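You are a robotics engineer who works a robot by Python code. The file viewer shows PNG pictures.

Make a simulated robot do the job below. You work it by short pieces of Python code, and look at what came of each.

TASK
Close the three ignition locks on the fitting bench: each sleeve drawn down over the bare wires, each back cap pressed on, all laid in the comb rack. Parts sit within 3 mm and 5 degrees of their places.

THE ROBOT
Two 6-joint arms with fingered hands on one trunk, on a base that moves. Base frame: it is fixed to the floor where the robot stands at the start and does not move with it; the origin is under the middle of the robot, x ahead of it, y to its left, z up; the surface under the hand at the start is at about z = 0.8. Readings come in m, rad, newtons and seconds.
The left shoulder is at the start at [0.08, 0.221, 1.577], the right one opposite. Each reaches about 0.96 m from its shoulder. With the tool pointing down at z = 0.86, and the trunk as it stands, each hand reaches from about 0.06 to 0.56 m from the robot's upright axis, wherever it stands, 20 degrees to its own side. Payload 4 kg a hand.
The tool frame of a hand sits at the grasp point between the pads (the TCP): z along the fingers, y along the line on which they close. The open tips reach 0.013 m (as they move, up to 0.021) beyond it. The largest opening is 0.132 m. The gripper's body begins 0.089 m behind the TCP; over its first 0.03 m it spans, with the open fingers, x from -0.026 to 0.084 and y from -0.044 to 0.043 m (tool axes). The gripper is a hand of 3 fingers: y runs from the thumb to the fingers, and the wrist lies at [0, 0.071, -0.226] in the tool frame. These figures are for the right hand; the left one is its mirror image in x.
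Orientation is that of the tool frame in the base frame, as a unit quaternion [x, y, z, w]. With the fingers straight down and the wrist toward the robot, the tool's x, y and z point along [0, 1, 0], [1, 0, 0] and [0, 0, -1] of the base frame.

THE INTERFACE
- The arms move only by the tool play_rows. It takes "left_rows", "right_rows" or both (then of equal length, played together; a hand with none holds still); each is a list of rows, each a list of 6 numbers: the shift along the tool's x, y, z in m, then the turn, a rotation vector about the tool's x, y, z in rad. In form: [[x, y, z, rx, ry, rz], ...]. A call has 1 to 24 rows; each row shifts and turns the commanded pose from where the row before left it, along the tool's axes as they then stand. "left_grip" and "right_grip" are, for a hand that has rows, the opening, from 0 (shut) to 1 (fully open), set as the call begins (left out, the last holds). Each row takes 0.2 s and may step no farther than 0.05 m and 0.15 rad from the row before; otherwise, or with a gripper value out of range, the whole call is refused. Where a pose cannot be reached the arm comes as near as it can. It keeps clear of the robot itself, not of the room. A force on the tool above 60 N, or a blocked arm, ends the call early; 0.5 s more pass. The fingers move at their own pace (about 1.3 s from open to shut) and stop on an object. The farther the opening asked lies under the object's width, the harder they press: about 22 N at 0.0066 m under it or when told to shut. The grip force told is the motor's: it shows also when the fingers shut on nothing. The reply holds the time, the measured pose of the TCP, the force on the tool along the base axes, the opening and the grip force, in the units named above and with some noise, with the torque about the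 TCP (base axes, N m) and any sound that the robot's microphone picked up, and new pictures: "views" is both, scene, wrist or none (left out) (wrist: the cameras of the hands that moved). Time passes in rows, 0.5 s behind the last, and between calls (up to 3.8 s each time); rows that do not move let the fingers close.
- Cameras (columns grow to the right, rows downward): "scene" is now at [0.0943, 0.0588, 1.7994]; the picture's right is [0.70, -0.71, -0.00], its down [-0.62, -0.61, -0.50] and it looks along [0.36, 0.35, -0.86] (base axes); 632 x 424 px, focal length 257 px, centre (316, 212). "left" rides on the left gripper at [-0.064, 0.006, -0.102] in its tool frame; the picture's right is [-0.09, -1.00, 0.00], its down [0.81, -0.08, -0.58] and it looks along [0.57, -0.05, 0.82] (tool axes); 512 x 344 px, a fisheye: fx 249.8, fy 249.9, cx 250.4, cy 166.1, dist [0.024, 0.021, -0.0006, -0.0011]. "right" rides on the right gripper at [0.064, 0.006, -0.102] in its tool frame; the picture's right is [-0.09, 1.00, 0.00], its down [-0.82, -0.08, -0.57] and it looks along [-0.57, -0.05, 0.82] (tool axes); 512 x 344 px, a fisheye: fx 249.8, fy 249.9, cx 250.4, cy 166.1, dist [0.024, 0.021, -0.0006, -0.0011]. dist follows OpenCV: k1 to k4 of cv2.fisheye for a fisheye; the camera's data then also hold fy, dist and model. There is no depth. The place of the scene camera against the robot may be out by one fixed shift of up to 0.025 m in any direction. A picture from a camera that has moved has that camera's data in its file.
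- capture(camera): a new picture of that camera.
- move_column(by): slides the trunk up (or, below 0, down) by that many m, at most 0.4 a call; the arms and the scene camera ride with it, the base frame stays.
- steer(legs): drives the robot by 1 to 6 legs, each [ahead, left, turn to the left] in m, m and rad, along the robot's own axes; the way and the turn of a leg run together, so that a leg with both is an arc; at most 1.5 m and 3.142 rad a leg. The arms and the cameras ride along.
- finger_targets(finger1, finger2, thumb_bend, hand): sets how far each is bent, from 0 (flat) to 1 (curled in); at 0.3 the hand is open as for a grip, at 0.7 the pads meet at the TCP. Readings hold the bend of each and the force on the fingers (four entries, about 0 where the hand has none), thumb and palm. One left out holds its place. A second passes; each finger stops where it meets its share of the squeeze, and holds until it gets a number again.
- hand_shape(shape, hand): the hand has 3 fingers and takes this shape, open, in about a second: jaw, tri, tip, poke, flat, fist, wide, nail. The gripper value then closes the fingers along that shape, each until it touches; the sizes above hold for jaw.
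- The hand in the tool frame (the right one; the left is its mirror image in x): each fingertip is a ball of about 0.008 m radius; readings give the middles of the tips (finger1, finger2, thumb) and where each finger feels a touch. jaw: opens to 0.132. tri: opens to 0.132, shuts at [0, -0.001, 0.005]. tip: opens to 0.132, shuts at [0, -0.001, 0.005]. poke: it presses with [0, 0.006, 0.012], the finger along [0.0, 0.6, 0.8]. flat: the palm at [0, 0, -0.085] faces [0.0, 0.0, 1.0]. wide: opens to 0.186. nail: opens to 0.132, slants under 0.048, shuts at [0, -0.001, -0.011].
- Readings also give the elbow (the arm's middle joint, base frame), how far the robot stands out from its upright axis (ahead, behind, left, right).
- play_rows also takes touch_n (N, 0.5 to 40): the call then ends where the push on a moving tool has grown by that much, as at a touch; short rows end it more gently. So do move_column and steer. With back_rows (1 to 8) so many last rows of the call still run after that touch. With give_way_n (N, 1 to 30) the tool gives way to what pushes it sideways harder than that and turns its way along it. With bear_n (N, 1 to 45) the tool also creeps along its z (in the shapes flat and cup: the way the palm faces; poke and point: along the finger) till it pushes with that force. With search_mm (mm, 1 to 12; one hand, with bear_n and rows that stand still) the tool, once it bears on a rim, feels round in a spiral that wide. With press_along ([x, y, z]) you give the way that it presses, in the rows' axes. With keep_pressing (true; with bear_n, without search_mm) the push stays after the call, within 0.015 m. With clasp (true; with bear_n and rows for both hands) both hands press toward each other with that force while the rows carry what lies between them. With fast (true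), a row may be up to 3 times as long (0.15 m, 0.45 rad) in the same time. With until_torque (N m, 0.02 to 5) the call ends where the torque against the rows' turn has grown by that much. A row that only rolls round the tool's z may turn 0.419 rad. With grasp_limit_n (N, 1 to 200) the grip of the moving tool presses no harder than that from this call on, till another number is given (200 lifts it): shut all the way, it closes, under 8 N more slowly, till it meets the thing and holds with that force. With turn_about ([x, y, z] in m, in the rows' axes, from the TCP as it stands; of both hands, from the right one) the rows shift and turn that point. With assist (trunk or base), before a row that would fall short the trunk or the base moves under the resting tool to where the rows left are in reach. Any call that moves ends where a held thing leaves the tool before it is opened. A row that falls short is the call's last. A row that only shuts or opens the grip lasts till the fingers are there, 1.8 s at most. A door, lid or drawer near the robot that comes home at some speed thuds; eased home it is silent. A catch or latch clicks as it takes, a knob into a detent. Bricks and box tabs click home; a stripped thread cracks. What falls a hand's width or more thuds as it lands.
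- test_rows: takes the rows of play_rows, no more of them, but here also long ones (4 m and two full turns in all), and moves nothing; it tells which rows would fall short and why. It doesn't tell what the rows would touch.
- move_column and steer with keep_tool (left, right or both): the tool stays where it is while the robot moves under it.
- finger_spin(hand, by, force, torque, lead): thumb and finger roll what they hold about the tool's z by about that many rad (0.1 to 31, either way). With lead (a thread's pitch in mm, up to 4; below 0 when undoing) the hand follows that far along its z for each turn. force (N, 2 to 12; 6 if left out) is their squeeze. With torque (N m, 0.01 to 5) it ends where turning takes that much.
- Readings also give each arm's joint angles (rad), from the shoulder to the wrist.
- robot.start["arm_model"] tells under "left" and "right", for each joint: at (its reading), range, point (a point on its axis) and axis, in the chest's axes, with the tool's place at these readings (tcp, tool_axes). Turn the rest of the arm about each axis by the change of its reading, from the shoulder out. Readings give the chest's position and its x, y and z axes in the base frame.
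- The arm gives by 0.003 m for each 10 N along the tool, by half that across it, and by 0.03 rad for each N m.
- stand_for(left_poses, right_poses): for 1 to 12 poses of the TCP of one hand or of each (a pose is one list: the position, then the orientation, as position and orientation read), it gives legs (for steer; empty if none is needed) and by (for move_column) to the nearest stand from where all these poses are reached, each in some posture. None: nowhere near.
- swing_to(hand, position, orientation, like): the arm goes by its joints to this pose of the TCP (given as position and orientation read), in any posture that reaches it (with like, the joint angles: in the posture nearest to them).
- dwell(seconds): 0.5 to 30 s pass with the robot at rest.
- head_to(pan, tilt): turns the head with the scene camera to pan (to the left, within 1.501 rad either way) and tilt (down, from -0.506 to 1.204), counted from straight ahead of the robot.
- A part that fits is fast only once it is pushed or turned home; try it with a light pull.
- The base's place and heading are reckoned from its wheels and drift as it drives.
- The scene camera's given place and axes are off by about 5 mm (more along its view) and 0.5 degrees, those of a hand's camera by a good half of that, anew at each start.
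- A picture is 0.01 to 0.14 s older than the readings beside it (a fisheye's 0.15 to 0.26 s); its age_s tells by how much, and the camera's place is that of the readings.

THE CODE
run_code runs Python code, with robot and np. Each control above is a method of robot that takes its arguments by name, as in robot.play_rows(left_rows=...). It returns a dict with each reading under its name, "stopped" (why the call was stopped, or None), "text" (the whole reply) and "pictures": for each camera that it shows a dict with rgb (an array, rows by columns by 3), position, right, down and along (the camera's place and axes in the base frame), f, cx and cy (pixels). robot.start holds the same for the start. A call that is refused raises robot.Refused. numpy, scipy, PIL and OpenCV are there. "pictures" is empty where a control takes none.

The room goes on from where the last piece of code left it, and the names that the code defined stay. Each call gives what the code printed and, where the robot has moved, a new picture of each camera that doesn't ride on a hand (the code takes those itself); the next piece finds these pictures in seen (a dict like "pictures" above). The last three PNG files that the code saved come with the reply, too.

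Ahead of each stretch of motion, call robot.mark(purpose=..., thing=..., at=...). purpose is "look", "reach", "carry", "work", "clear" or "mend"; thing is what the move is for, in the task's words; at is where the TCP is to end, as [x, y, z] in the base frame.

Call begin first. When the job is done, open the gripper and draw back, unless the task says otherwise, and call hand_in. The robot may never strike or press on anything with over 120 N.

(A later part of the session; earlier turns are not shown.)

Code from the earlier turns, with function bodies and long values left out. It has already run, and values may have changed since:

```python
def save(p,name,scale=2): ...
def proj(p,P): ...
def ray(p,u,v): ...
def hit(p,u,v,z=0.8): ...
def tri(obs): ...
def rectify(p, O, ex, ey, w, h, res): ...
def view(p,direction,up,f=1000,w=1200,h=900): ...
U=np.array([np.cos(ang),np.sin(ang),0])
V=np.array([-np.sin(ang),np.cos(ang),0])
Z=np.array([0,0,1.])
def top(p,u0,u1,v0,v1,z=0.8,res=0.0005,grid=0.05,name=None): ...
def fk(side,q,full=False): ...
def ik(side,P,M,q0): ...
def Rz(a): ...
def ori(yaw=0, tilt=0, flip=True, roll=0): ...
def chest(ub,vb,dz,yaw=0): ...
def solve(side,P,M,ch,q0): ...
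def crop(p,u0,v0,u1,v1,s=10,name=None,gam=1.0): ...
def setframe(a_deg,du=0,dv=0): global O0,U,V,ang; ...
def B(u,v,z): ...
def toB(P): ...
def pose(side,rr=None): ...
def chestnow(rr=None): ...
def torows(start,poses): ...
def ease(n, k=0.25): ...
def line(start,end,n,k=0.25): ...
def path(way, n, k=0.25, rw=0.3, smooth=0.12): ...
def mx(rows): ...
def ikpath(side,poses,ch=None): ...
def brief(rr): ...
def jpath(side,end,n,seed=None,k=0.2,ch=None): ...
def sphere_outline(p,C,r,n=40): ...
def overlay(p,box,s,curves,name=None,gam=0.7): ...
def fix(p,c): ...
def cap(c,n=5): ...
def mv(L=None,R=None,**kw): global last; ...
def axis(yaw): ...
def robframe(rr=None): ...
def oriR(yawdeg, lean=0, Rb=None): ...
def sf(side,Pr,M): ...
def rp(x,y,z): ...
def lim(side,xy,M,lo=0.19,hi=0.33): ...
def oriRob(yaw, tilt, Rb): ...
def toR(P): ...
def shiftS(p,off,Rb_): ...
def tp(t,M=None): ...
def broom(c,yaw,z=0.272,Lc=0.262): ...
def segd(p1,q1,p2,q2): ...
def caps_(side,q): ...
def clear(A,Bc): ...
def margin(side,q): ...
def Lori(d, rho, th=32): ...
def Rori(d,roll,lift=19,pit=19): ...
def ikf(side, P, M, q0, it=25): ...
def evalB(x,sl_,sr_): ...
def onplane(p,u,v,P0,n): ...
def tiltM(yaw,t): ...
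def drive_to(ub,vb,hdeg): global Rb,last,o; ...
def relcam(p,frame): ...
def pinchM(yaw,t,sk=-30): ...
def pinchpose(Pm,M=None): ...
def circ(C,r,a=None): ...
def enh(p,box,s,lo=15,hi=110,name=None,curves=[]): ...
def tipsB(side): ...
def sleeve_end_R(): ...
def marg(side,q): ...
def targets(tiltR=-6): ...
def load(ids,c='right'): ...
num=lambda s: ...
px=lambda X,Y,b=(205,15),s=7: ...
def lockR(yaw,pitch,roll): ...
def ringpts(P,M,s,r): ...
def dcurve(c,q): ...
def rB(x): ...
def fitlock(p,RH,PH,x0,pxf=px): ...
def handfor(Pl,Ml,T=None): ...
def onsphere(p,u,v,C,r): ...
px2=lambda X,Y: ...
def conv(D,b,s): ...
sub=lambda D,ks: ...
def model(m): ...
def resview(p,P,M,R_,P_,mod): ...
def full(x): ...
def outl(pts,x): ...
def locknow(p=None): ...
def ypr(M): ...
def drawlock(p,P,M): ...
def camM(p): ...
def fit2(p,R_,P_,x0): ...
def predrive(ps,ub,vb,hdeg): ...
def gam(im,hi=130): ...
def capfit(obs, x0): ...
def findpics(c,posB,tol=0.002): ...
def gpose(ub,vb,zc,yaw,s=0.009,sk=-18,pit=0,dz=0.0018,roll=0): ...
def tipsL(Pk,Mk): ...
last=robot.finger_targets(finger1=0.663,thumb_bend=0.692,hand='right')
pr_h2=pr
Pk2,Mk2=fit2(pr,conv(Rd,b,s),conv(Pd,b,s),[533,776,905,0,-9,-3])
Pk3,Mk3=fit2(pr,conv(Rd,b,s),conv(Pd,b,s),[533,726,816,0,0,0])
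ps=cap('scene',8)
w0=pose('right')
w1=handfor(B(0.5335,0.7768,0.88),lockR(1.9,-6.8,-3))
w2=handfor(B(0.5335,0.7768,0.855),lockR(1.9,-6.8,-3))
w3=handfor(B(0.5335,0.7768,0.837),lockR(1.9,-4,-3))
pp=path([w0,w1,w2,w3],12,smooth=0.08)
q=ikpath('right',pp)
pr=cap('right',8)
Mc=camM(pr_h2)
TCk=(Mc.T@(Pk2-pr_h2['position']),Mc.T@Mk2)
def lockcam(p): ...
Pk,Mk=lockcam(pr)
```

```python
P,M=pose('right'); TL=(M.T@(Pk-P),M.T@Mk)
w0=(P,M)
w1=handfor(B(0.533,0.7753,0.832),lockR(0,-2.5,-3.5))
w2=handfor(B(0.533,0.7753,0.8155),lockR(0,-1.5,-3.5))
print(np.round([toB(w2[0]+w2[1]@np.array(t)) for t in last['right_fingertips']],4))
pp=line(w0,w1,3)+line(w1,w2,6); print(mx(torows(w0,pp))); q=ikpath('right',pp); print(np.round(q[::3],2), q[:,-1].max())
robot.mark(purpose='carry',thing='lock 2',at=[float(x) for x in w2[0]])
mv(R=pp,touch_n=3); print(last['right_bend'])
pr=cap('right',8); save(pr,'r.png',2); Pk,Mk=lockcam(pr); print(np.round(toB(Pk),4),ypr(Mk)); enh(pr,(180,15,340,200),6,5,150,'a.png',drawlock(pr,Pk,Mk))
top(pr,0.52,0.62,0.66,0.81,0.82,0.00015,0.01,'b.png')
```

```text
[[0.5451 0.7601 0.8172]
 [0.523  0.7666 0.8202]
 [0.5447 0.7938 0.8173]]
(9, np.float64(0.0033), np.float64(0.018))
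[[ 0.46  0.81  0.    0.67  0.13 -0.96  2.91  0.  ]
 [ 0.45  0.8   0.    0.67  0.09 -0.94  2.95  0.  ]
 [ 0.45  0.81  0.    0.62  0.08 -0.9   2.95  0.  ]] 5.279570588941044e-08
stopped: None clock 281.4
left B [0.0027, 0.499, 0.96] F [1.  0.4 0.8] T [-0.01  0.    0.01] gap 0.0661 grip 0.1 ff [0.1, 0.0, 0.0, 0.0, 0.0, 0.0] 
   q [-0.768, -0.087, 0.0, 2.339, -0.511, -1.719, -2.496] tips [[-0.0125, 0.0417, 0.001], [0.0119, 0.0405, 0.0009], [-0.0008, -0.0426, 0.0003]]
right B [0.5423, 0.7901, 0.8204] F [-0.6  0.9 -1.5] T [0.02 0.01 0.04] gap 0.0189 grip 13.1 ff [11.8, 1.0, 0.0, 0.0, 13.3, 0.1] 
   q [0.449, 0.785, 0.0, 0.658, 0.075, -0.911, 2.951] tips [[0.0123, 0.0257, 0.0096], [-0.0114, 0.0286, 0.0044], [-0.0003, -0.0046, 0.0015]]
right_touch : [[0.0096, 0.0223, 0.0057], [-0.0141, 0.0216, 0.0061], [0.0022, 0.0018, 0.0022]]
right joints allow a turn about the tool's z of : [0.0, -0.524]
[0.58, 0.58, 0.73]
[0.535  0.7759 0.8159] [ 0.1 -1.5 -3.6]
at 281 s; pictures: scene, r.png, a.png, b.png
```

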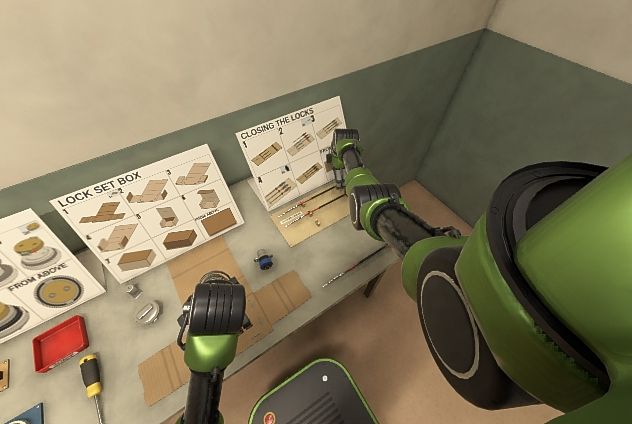

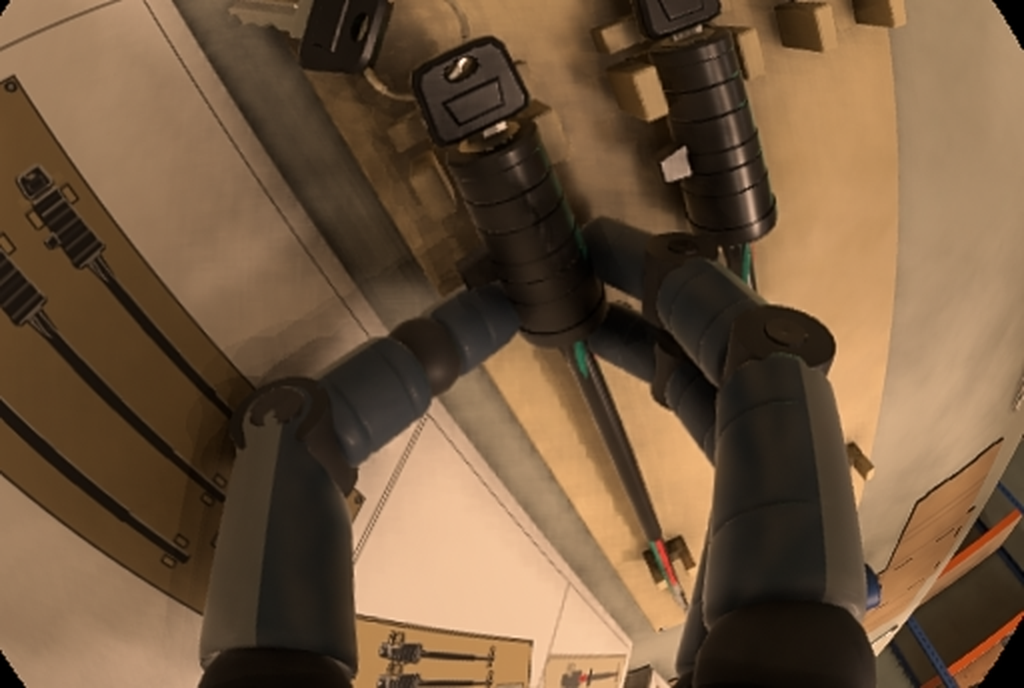

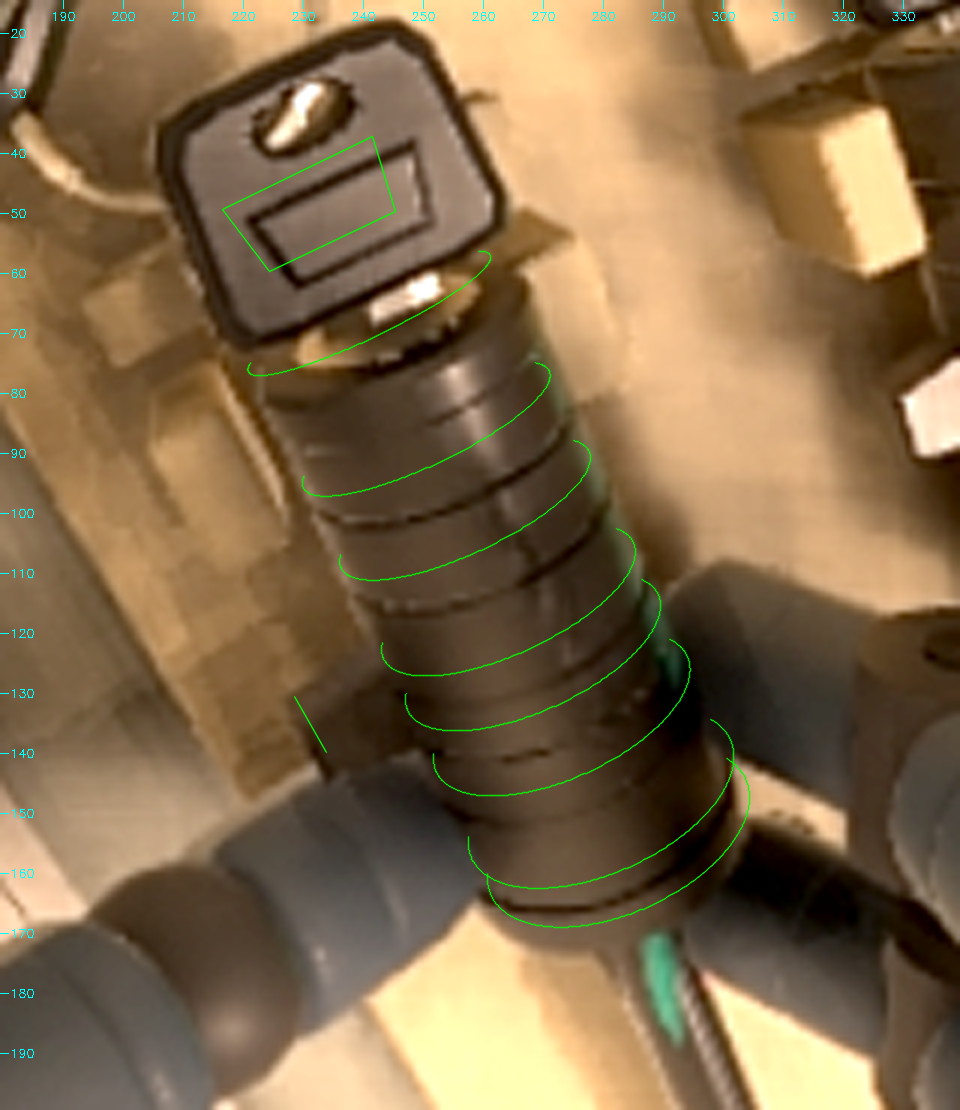

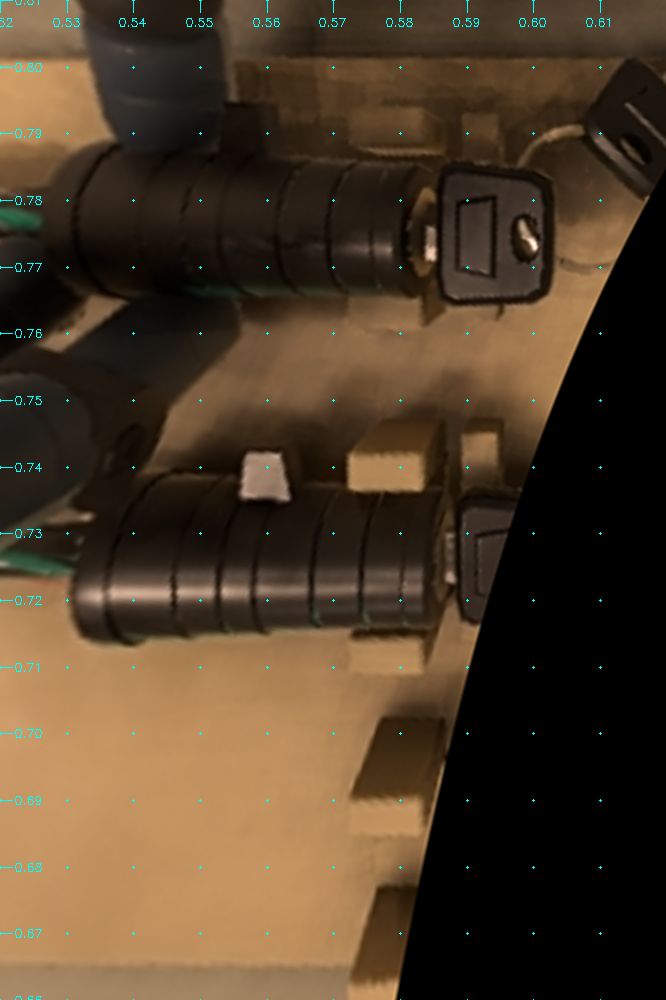

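```python
pr_p2=pr
enh(pr,(190,10,320,185),7,5,110,'a.png'); enh(pr,(290,0,400,130),8,5,150,'b.png')
r_=robot.dwell(seconds=0.5) if False else None
```

```text
at 281 s; pictures: a.png, b.png
```

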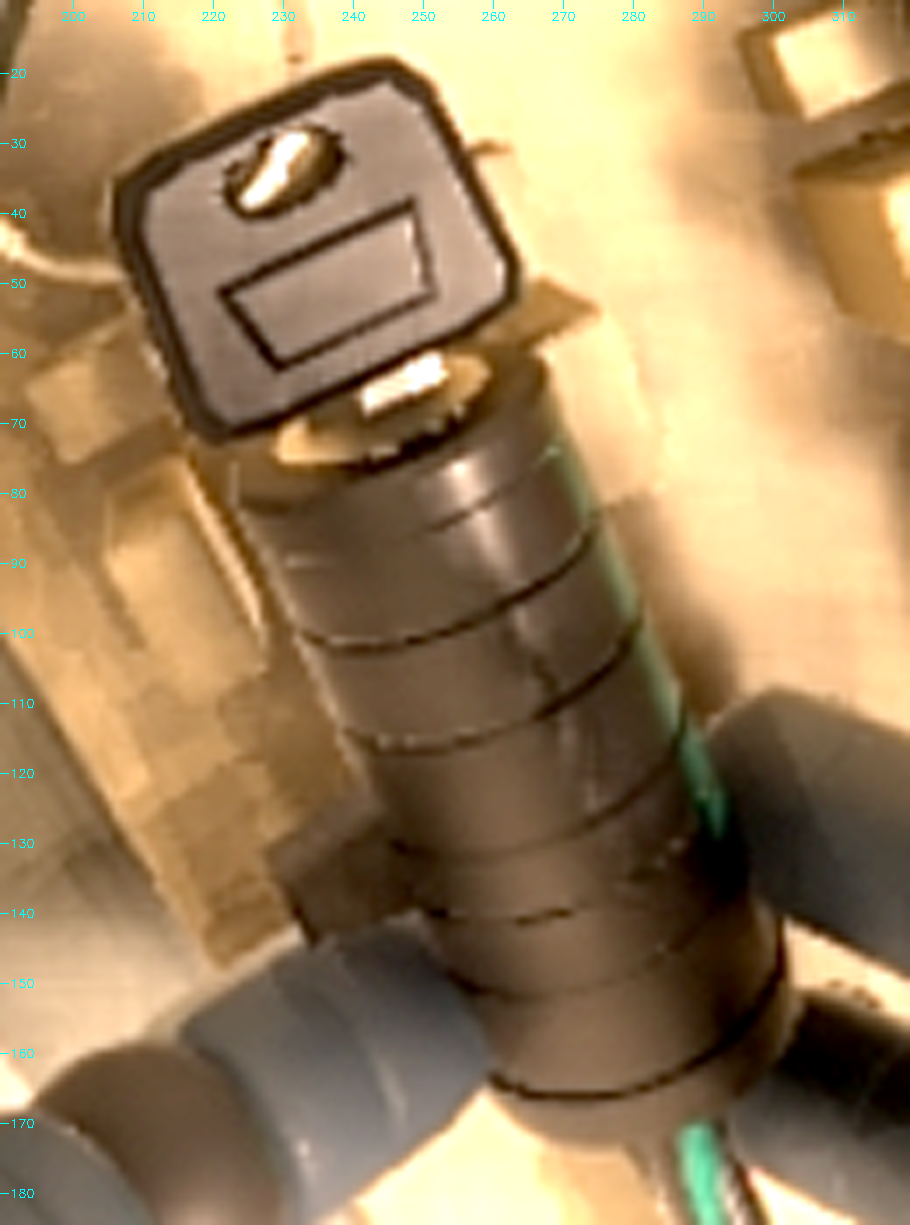

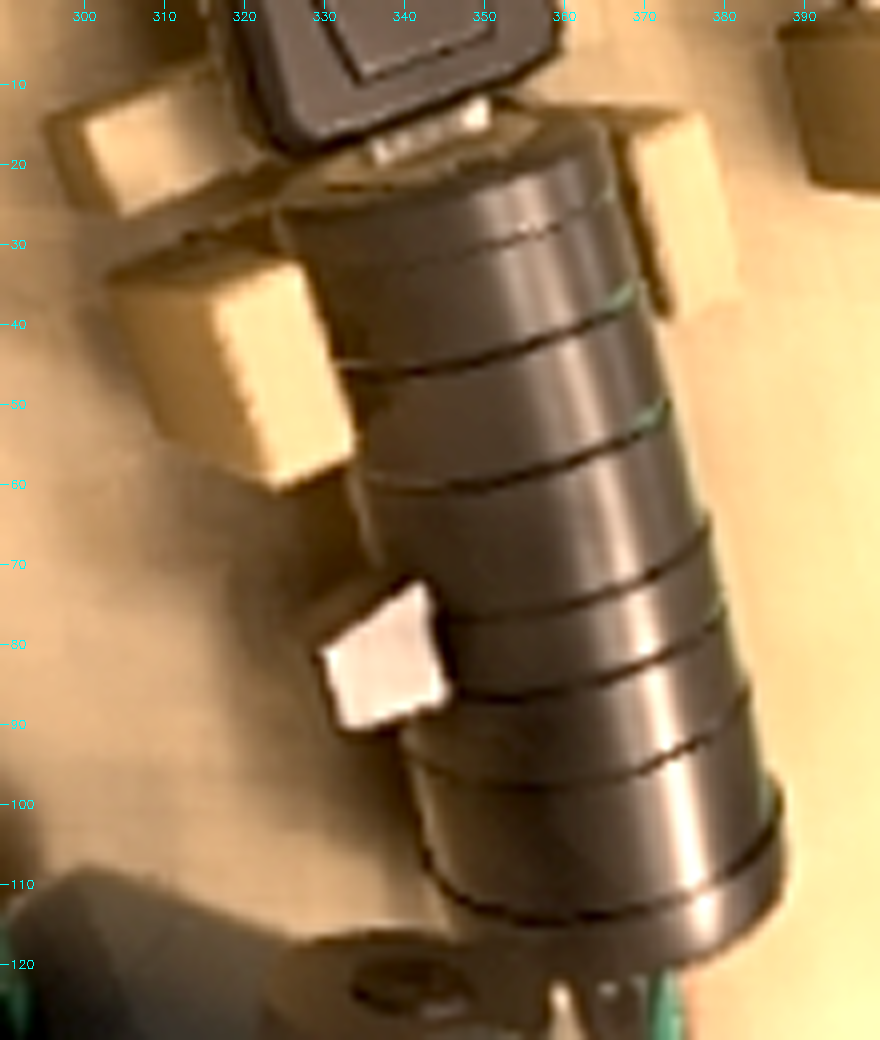

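```python
b=(190,10);s=7
Rd={'rear':[(505,1115),(560,1143),(620,1145),(760,1085),(790,1035)],'rim':[(495,1080),(550,1097),(630,1093),(700,1060),(755,1008),(780,955)],'g4':[(470,990),(530,998),(610,982),(680,935)],'g3':[(440,914),(500,922),(560,914),(640,878),(700,835)],'g2':[(400,845),(470,859),(540,845),(610,808),(670,752)],'g1':[(355,738),(420,750),(490,735),(560,705),(625,648)],'g0':[(305,636),(370,650),(440,635),(510,603),(585,545)],'front':[(245,505),(300,513),(370,492),(450,455),(525,400)]}
Pd={'t1':(222,292),'t2':(415,203),'t3':(279,368),'t4':(435,292),'lro':(316,943),'lfo':(283,885)}
Pk2,Mk2=fit2(pr,conv(Rd,b,s),conv(Pd,b,s),[533,776,816,0,0,-3])
b=(290,0);s=8
Rd={'rear':[(500,962),(580,978),(680,967),(750,935),(783,895)],'rim':[(430,870),(480,907),(560,921),(640,912),(720,880),(775,825)],'g4':[(420,765),(480,785),(560,788),(640,772),(710,735)],'g3':[(470,698),(540,699),(610,684),(700,640)],'g2':[(460,620),(530,615),(600,600),(680,560)],'g1':[(390,485),(450,489),(520,478),(590,455),(640,428)],'g0':[(360,371),(420,372),(490,357),(560,333),(610,310)],'front':[(290,208),(350,210),(430,197),(510,175),(575,148)]}
Pd={'lro':(343,730),'lfo':(320,652),'t3':(364,80),'t4':(492,35)}
Pk3,Mk3=fit2(pr,conv(Rd,b,s),conv(Pd,b,s),[533,726,816,0,0,0])
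for nm,q in {'postL':[(215,295),(298,260),(355,450),(277,489)],'postR':[(630,140),(700,112),(740,295),(678,320)]}.items():
    print(nm,[np.round(toB(hit(pr,*px(*x,b,s),0.820))[:2],4).tolist() for x in q])
print(tipsL(Pk2,lockR(*ypr(Mk2)[:2],0)))
enh(pr,(190,10,400,185),5,5,130,'a.png',drawlock(pr,Pk2,Mk2)+drawlock(pr,Pk3,Mk3))
```

```text
fit [534.9 777.2 816.8  -2.3   5.5   2.9] 0.61
fit [535.8 724.2 814.5  -0.9  -0.9   2.4] 0.43
postL [[0.5834, 0.7416], [0.5835, 0.7364], [0.5723, 0.7366], [0.572, 0.7418]]
postR [[0.5833, 0.7142], [0.5835, 0.7091], [0.5724, 0.7093], [0.5723, 0.7141]]
[[ 10.8 -16.2  -2.3]
 [-12.  -11.2   5. ]
 [  8.   17.4   0.6]]
at 281 s; pictures: a.png
```

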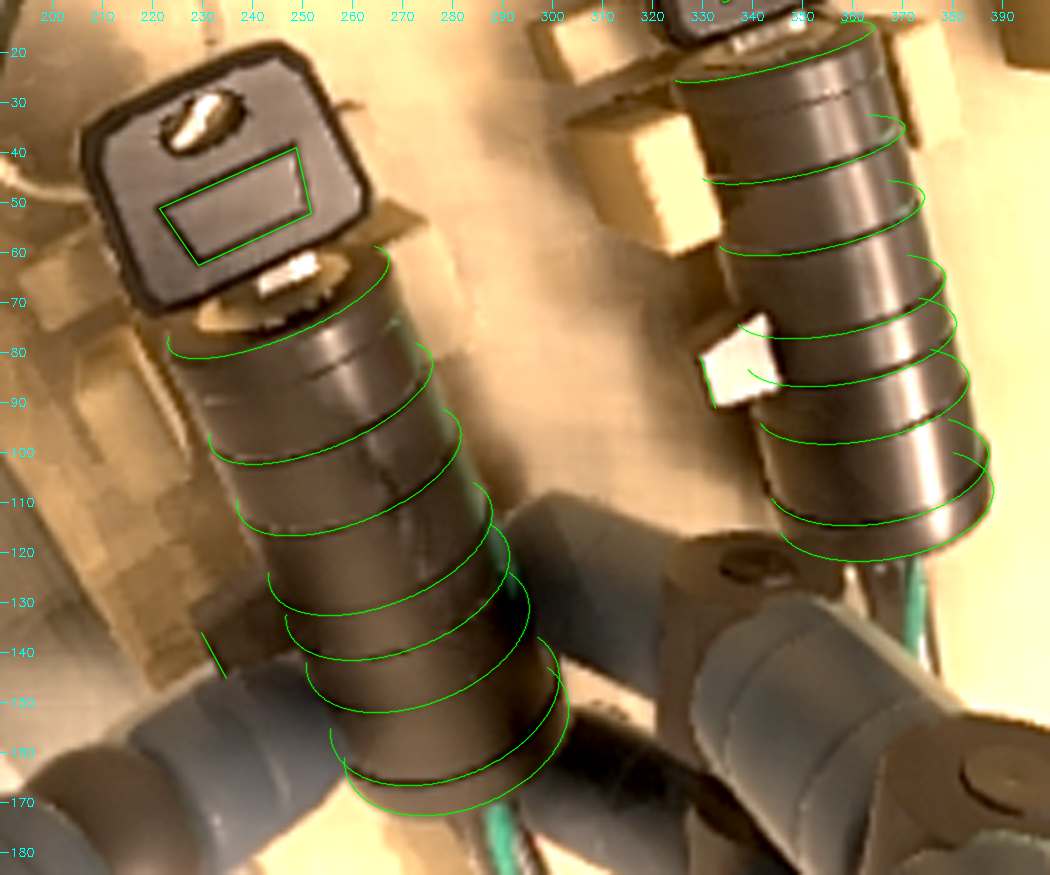

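```python
enh(pr,(100,0,280,110),6,5,130,'a.png')
ps=cap('scene',8); enh(ps,(310,150,370,210),16,10,220,'b.png')
top(pr,0.56,0.66,0.74,0.84,0.808,0.00012,0.01,'c.png')
```

```text
at 281 s; pictures: a.png, b.png, c.png
```

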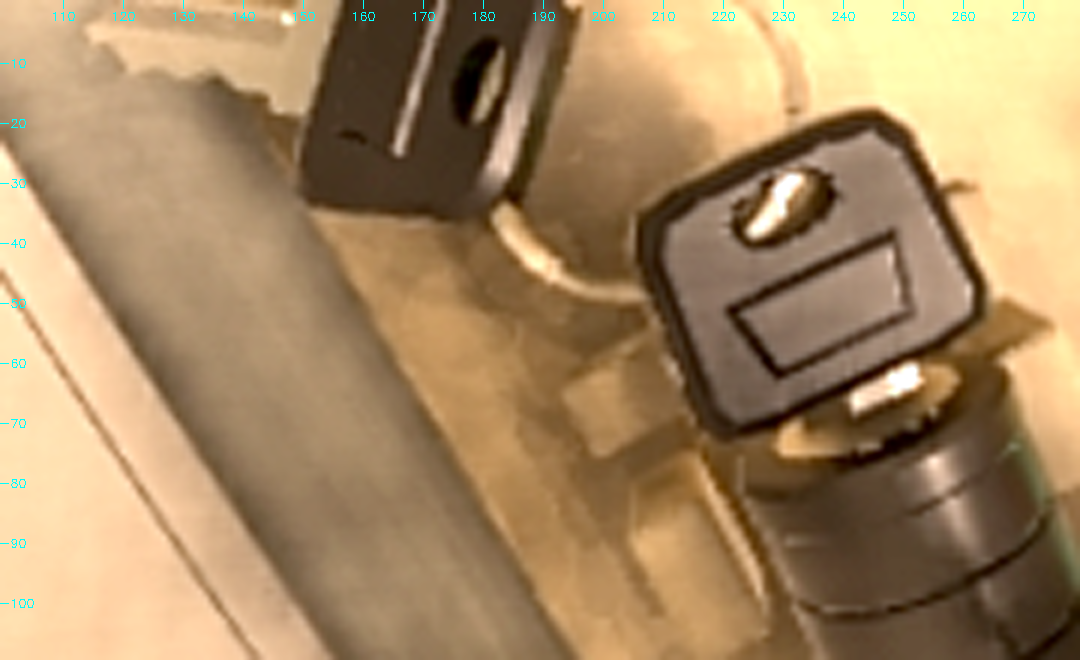

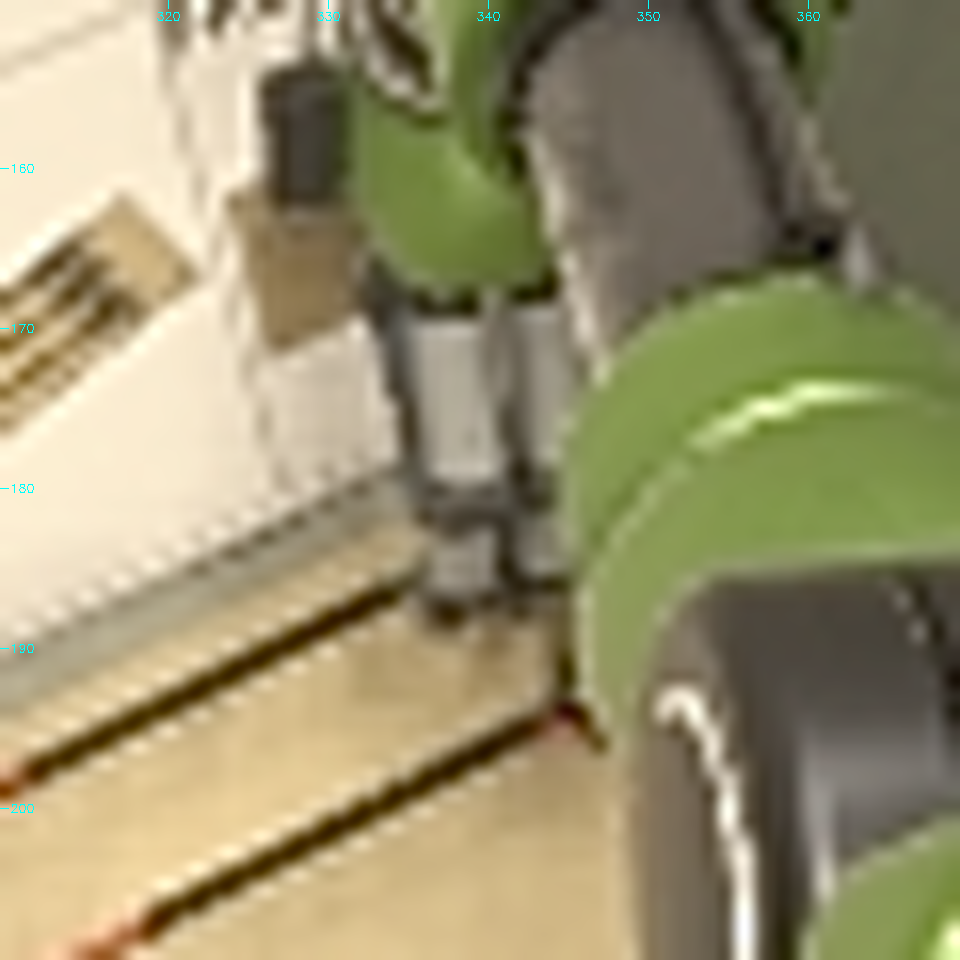

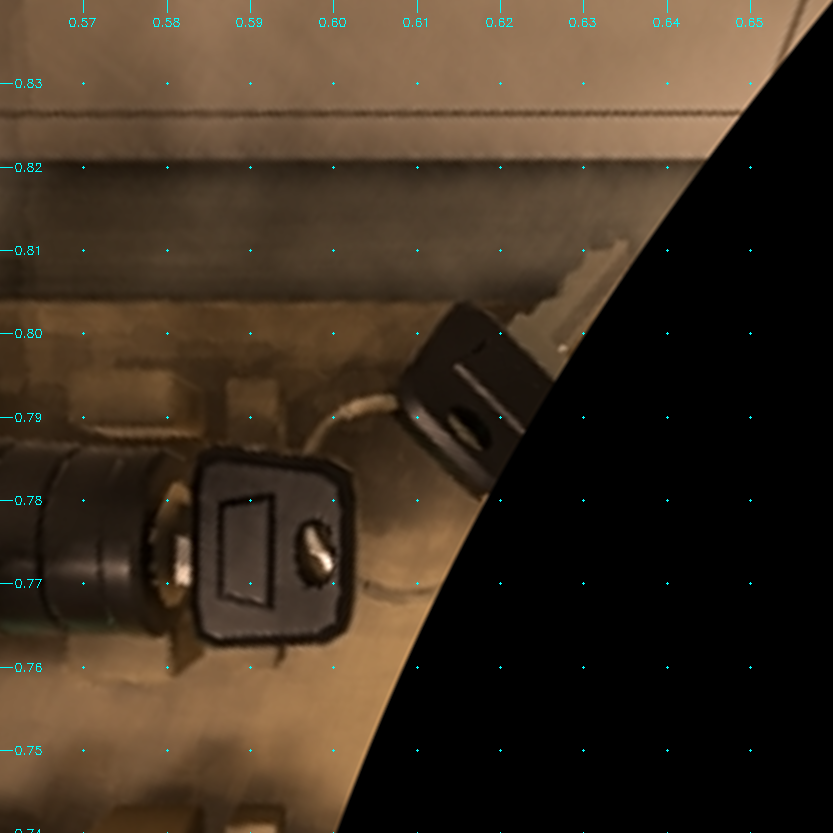

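```python
P,M=pose('right')
for nm,q,x in [('knuckle',(140,202),0.011),('knuckle outer',(115,215),0.005),('mid joint',(213,175),0.0),('mid outer',(203,160),0.0),('prox outer',(102,320),0.0)]:
    X=onplane(pr,*q,P+M[:,0]*x,M[:,0]); print(nm,np.round(M.T@(X-P),4),np.round(toB(X),4),'card gap',round((0.823+(X[2]-0.798)*np.tan(np.radians(27))-toB(X)[1])*np.cos(np.radians(27)),4))
TL=(M.T@(Pk2-P),M.T@Mk2)
w=handfor(B(0.5355,0.7768,0.8148),lockR(-0.3,-1.0,-2))
print(np.round([toB(w[0]+w[1]@np.array(t)) for t in last['right_fingertips']],4), np.round(ikpath('right',[w]),2))
for t in [(0,-0.05,-0.05),(-0.026,-0.044,-0.089),(0.084,-0.044,-0.089)]:
    for (p_,m_) in [(P,M),w]:
        X=p_+m_@np.array(t); print(t,np.round(toB(X),3),round((0.823+(X[2]-0.798)*np.tan(np.radians(27))-toB(X)[1])*np.cos(np.radians(27)),4))
```

```text
knuckle [ 0.011  -0.0406 -0.0393] [0.5673 0.8307 0.8526] card gap 0.0179
knuckle outer [ 0.005  -0.0545 -0.0399] [0.5662 0.8457 0.8508] card gap 0.0037
mid joint [-0.     -0.0184 -0.0108] [0.5487 0.809  0.828 ] card gap 0.0261
mid outer [ 0.     -0.0253  0.0025] [0.5505 0.8132 0.8137] card gap 0.0159
prox outer [ 0.     -0.0456 -0.0804] [0.5599 0.8457 0.8921] card gap 0.0224
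[[0.5462 0.7604 0.8136]
 [0.5236 0.7661 0.8209]
 [0.5436 0.7941 0.8138]] [[ 0.47  1.01  0.    0.21  0.19 -0.81  2.85  0.01]]
(0, -0.05, -0.05) [0.56  0.845 0.861] 0.0093
(0, -0.05, -0.05) [0.563 0.849 0.851] 0.001
(-0.026, -0.044, -0.089) [0.535 0.854 0.9  ] 0.0186
(-0.026, -0.044, -0.089) [0.543 0.861 0.891] 0.0089
(0.084, -0.044, -0.089) [0.639 0.818 0.903] 0.0518
(0.084, -0.044, -0.089) [0.647 0.828 0.884] 0.0352
at 281 s; pictures: none, as the robot has not moved
```

```python
w=handfor(B(0.5357,0.7766,0.8150),lockR(0,2.0,2.9))
print(np.round([toB(w[0]+w[1]@np.array(t)) for t in last['right_fingertips']],4), np.round(ikpath('right',[w]),2))
X=w[0]+w[1]@np.array([0.005,-0.0545,-0.04]); print(round((0.823+(X[2]-0.798)*np.tan(np.radians(27))-toB(X)[1])*np.cos(np.radians(27)),4))
robot.mark(purpose='carry',thing='lock 2',at=[float(x) for x in w[0]])
mv(R=line(pose('right'),w,4)+[w]*2,touch_n=3); print(last['right_bend'])
Mc=camM(pr_p2); TCk=(Mc.T@(Pk2-pr_p2['position']),Mc.T@Mk2)
pr=cap('right',8); Pk,Mk=lockcam(pr); print(np.round(toB(Pk),4),ypr(Mk)); enh(pr,(130,0,340,200),5,5,130,'a.png',drawlock(pr,Pk,Mk))
top(pr,0.52,0.62,0.66,0.81,0.82,0.00015,0.01,'b.png')
```

```text
[[0.5466 0.7604 0.813 ]
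 [0.5235 0.7654 0.8195]
 [0.5437 0.794  0.8159]] [[ 0.47  0.87  0.    0.48  0.18 -0.86  2.86  0.  ]]
0.0016
stopped: None clock 282.8
left B [0.0025, 0.4989, 0.9599] F [ 0.1 -0.  -0.3] T [ 0.    0.   -0.03] gap 0.0661 grip 0.0 ff [0.0, 0.0, 0.1, 0.0, 0.1, 0.1] 
   q [-0.768, -0.087, 0.0, 2.337, -0.511, -1.719, -2.496] tips [[-0.0125, 0.0417, 0.001], [0.0119, 0.0405, 0.0009], [-0.0008, -0.0426, 0.0003]]
right B [0.5423, 0.7897, 0.8197] F [-0.1  1.1  1.1] T [-0.    0.05 -0.03] gap 0.0188 grip 12.4 ff [11.6, 0.5, 0.0, 0.0, 13.3, 0.0] 
   q [0.469, 0.833, 0.0, 0.562, 0.166, -0.897, 2.869] tips [[0.0116, 0.0274, 0.0087], [-0.0114, 0.0286, 0.0044], [0.0003, -0.0041, 0.0016]]
left_mean force : [-0.12, -0.23, -0.28]
right_mean force : [0.42, 0.37, 1.41]
right_touch : [[0.0102, 0.0222, 0.007], [-0.0143, 0.022, 0.0062], [0.0019, 0.0018, 0.0019]]
right joints allow a turn about the tool's z of : [0.0, -0.349]
[0.58, 0.58, 0.73]
[0.5347 0.7754 0.8159] [-0.3  2.4  2.8]
at 283 s; pictures: scene, a.png, b.png
```

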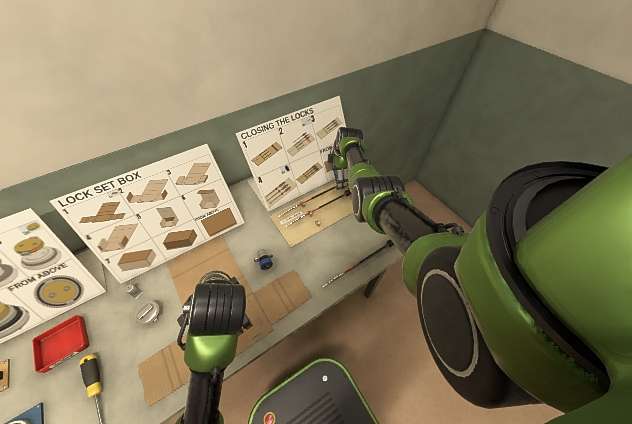

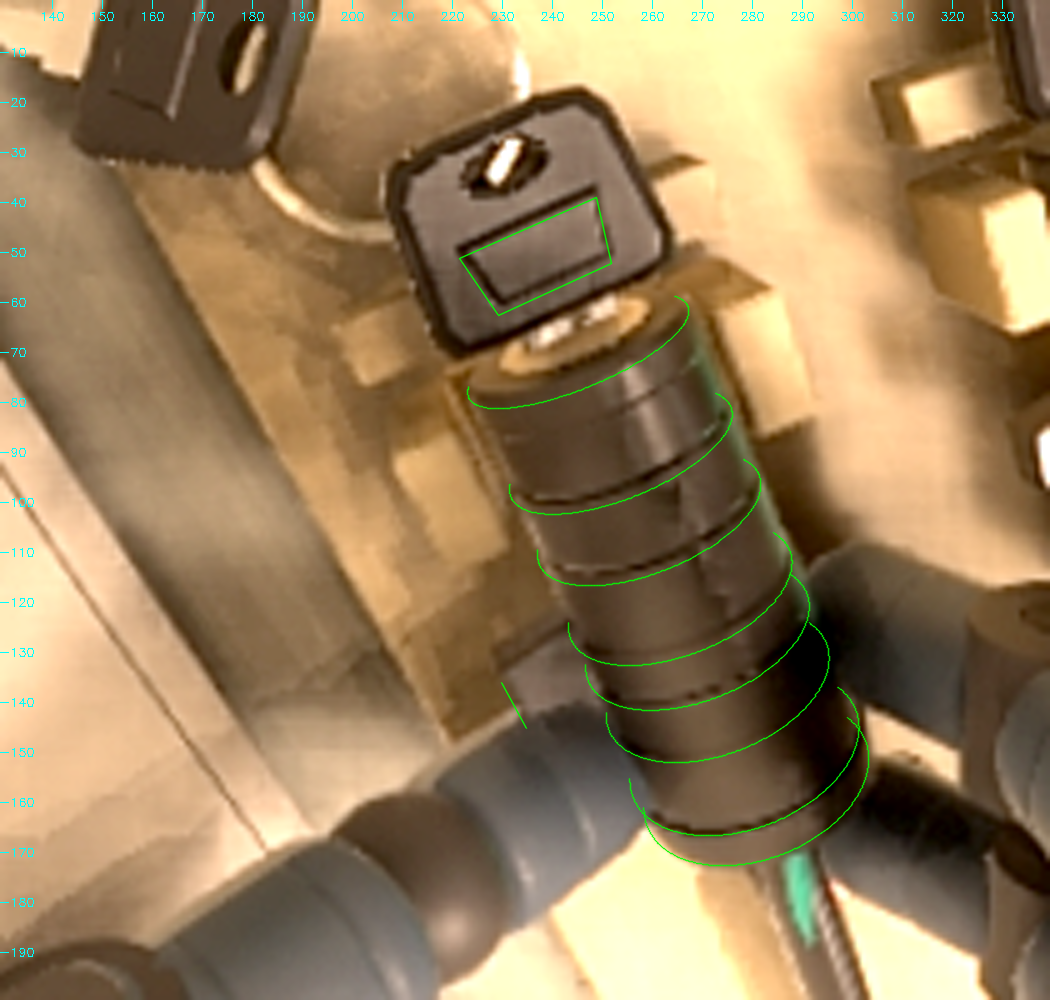

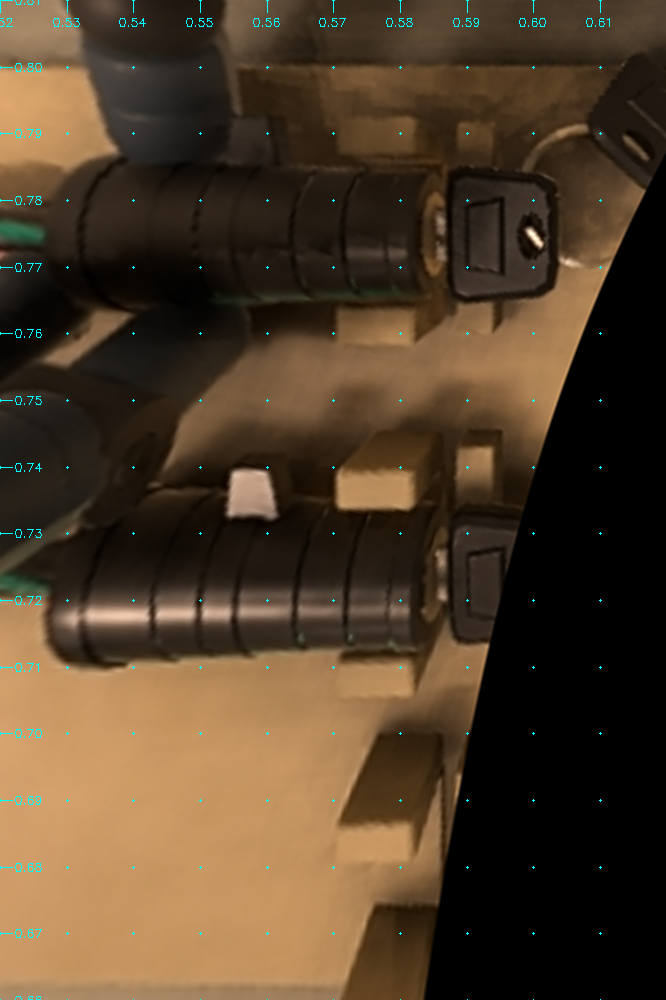

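```python
P,M=pose('right'); enh(pr,(270,80,430,230),6,5,130,'a.png')
for nm,q,x in [('f1 mid joint',(341,122),0.021),('f1 mid low',(333,116),0.016),('f1 knuckle',(395,167),0.022),('f2 mid',(335,170),-0.003)]:
    X=onplane(pr,*q,P+M[:,0]*x,M[:,0]); Xc=X-M[:,0]*(0.009 if 'low' not in nm else 0); b_=toB(Xc); print(nm,np.round(M.T@(Xc-P),4),np.round(b_,4),'dist to lock3 axis',round(np.hypot(b_[1]-0.7235,b_[2]-0.8145),4))
```

```text
f1 mid joint [ 0.012   0.0401 -0.0081] [0.543  0.7497 0.8345] dist to lock3 axis 0.033
f1 mid low [0.016  0.042  0.0093] [0.5448 0.7439 0.8177] dist to lock3 axis 0.0206
f1 knuckle [ 0.013   0.0474 -0.0434] [0.5448 0.7484 0.8705] dist to lock3 axis 0.0613
f2 mid [-0.012   0.0393 -0.0094] [0.5204 0.7578 0.8364] dist to lock3 axis 0.0407
at 283 s; pictures: a.png
```

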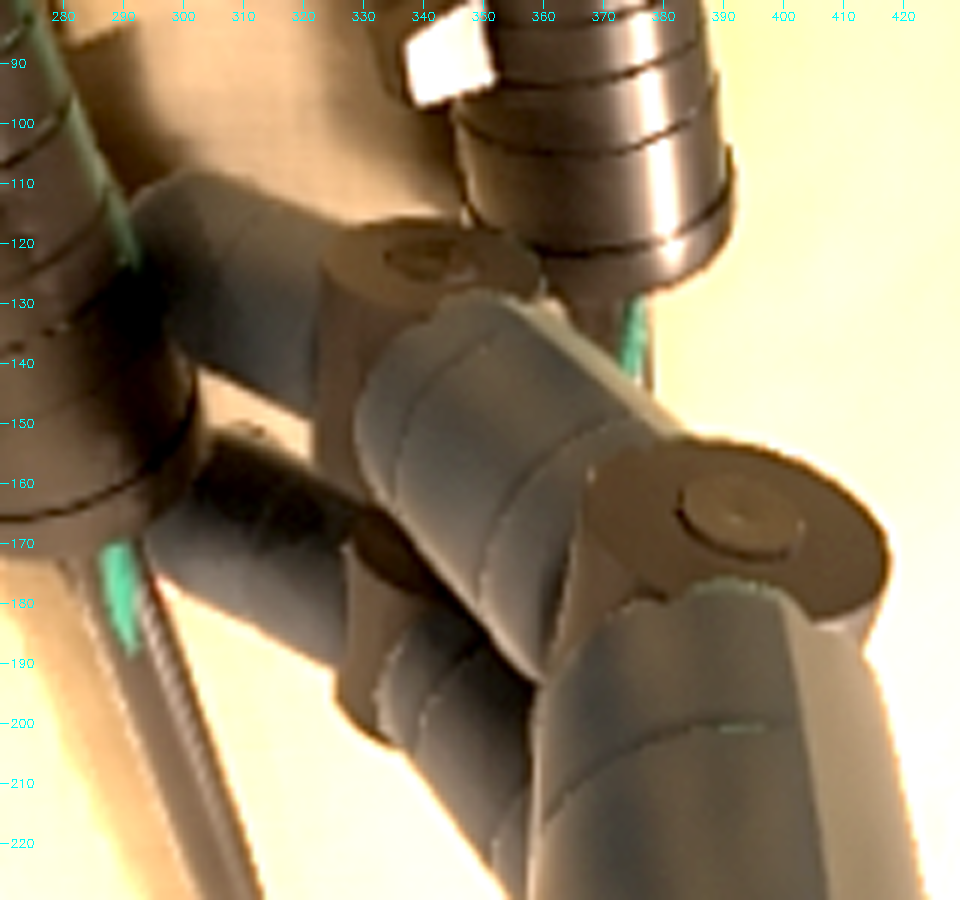

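```python
P,M=pose('right')
robot.mark(purpose='clear',thing='lock 2',at=[float(x) for x in P])
last=robot.finger_targets(finger1=0.545,finger2=0.555,thumb_bend=0.70,hand='right'); brief(last); print(last['right_bend'])
pr=cap('right',8); pr_r2=pr; enh(pr,(190,10,320,185),7,5,110,'a.png'); top(pr,0.52,0.62,0.66,0.81,0.82,0.00015,0.01,'b.png')
```

```text
stopped: None clock 284.2
left B [0.0025, 0.499, 0.9599] F [ 0.3 -0.3  0.3] T [ 0.    0.   -0.04] gap 0.0661 grip 0.1 ff [0.0, 0.1, 0.0, 0.1, 0.0, 0.0] 
   q [-0.768, -0.087, 0.0, 2.337, -0.511, -1.719, -2.496] tips [[-0.0125, 0.0417, 0.001], [0.0119, 0.0405, 0.0009], [-0.0008, -0.0426, 0.0003]]
right B [0.5446, 0.791, 0.8193] F [1.2 0.6 4.1] T [ 0.03 -0.04  0.  ] gap 0.0277 grip 1.7 ff [0.0, 0.0, 0.1, 0.0, 3.6, 0.0] 
   q [0.469, 0.831, 0.0, 0.565, 0.164, -0.895, 2.869] tips [[0.012, 0.0315, 0.0089], [-0.0123, 0.0316, 0.0047], [-0.0002, -0.0077, 0.0033]]
left_mean force : [0.2, -0.01, 0.16]
right_mean force : [-0.96, -0.3, 5.71]
right_touch : [None, None, [0.0063, -0.0095, 0.0122]]
[0.54, 0.55, 0.69]
at 285 s; pictures: scene, a.png, b.png
```

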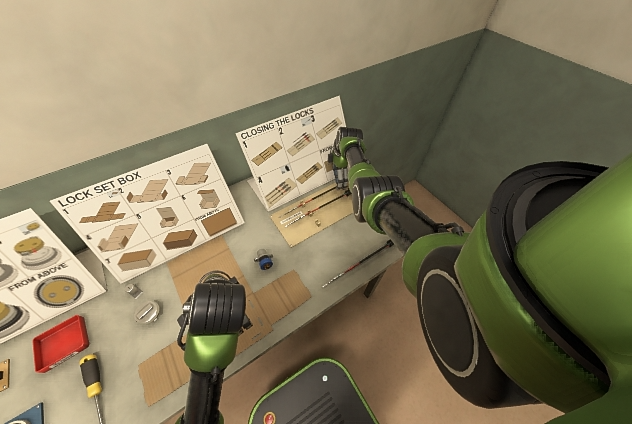

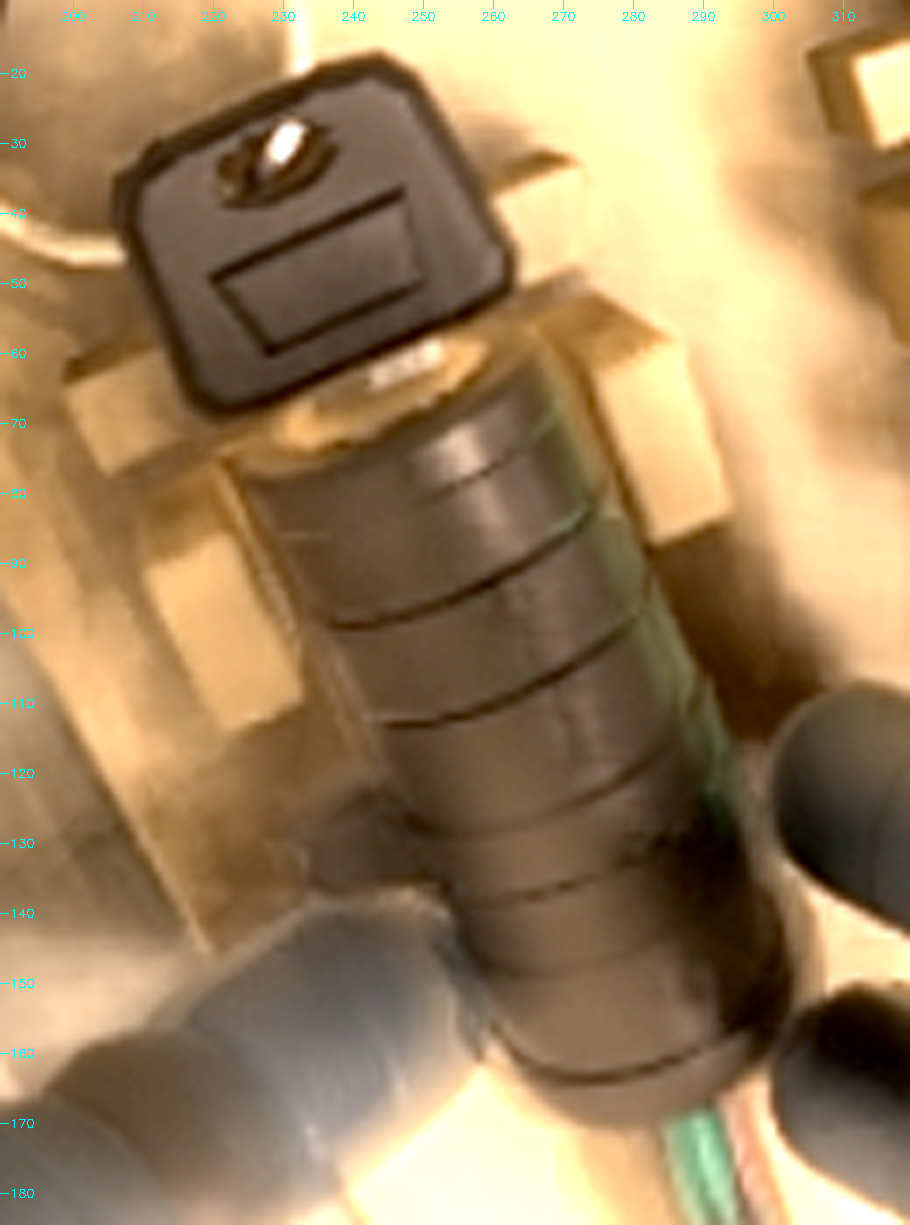

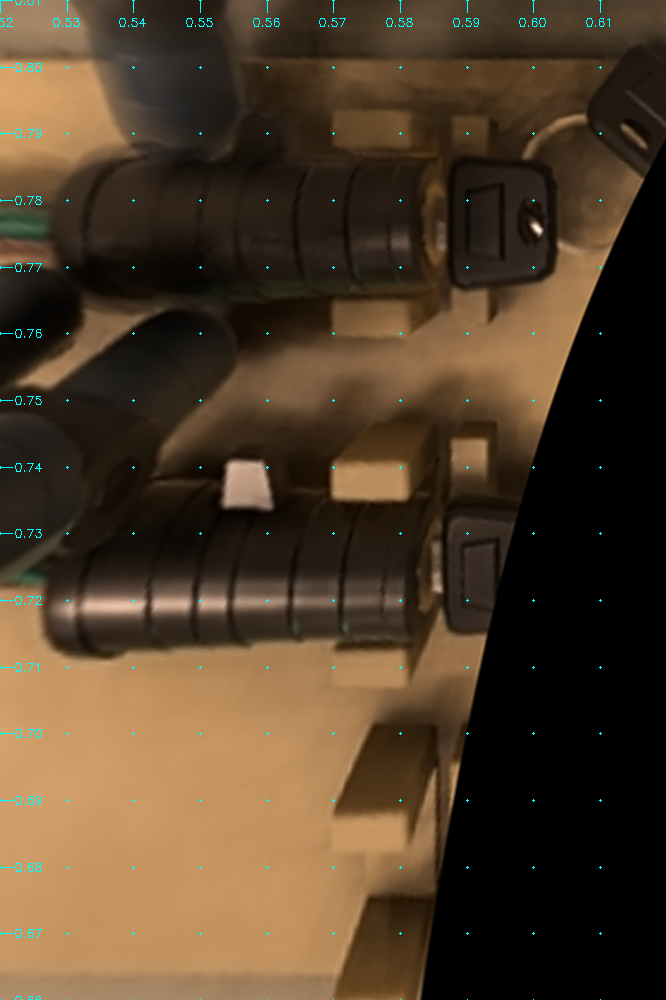

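```python
P,M=pose('right')
w1=(P+0.016*Z,M); w2=(P+0.034*Z-0.012*V+0.004*U,ori(-17,0))
pp=path([(P,M),w1,w2],8,smooth=0.1); print(mx(torows((P,M),pp)),np.round(ikpath('right',pp)[-1],2))
print([np.round(toB(p+m@np.array(last['right_fingertips'][2])),4).tolist() for p,m in pp])
robot.mark(purpose='clear',thing='lock 2',at=[float(x) for x in w2[0]])
mv(R=pp); print(last['right_bend'])
pr=cap('right',8); pr_u2=pr; save(pr,'r.png',2); top(pr,0.52,0.62,0.66,0.81,0.82,0.00015,0.01,'b.png')
```

```text
(8, np.float64(0.0089), np.float64(0.036)) [ 0.49  0.6   0.    1.05  0.17 -0.97  2.86  0.  ]
[[0.5463, 0.7978, 0.819], [0.5464, 0.7975, 0.8279], [0.547, 0.796, 0.8337], [0.5479, 0.7938, 0.8375], [0.5487, 0.7916, 0.8413], [0.5495, 0.7893, 0.8451], [0.5503, 0.7873, 0.8485], [0.5506, 0.7864, 0.85]]
stopped: None clock 286.6
left B [0.0027, 0.4988, 0.96] F [-0.1  0.7  0.6] T [ 0.01 -0.01  0.05] gap 0.0661 grip 0.0 ff [0.0, 0.1, 0.0, 0.0, 0.0, 0.0] 
   q [-0.768, -0.087, 0.0, 2.337, -0.511, -1.719, -2.496] tips [[-0.0125, 0.0417, 0.001], [0.0119, 0.0405, 0.0009], [-0.0008, -0.0426, 0.0003]]
right B [0.5462, 0.7762, 0.8517] F [ 0.1  0.5 -0.3] T [ 0.01 -0.03 -0.02] gap 0.0296 grip 0.0 ff [0.0, 0.1, 0.0, 0.0, 0.1, 0.0] 
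   q [0.494, 0.585, 0.0, 1.08, 0.188, -0.99, 2.859] tips [[0.0121, 0.0344, 0.0052], [-0.0125, 0.0319, 0.0041], [-0.0001, -0.0089, 0.0044]]
right joints allow a turn about the tool's z of : [0.0, -1.222]
[0.54, 0.55, 0.7]
at 287 s; pictures: scene, r.png, b.png
```

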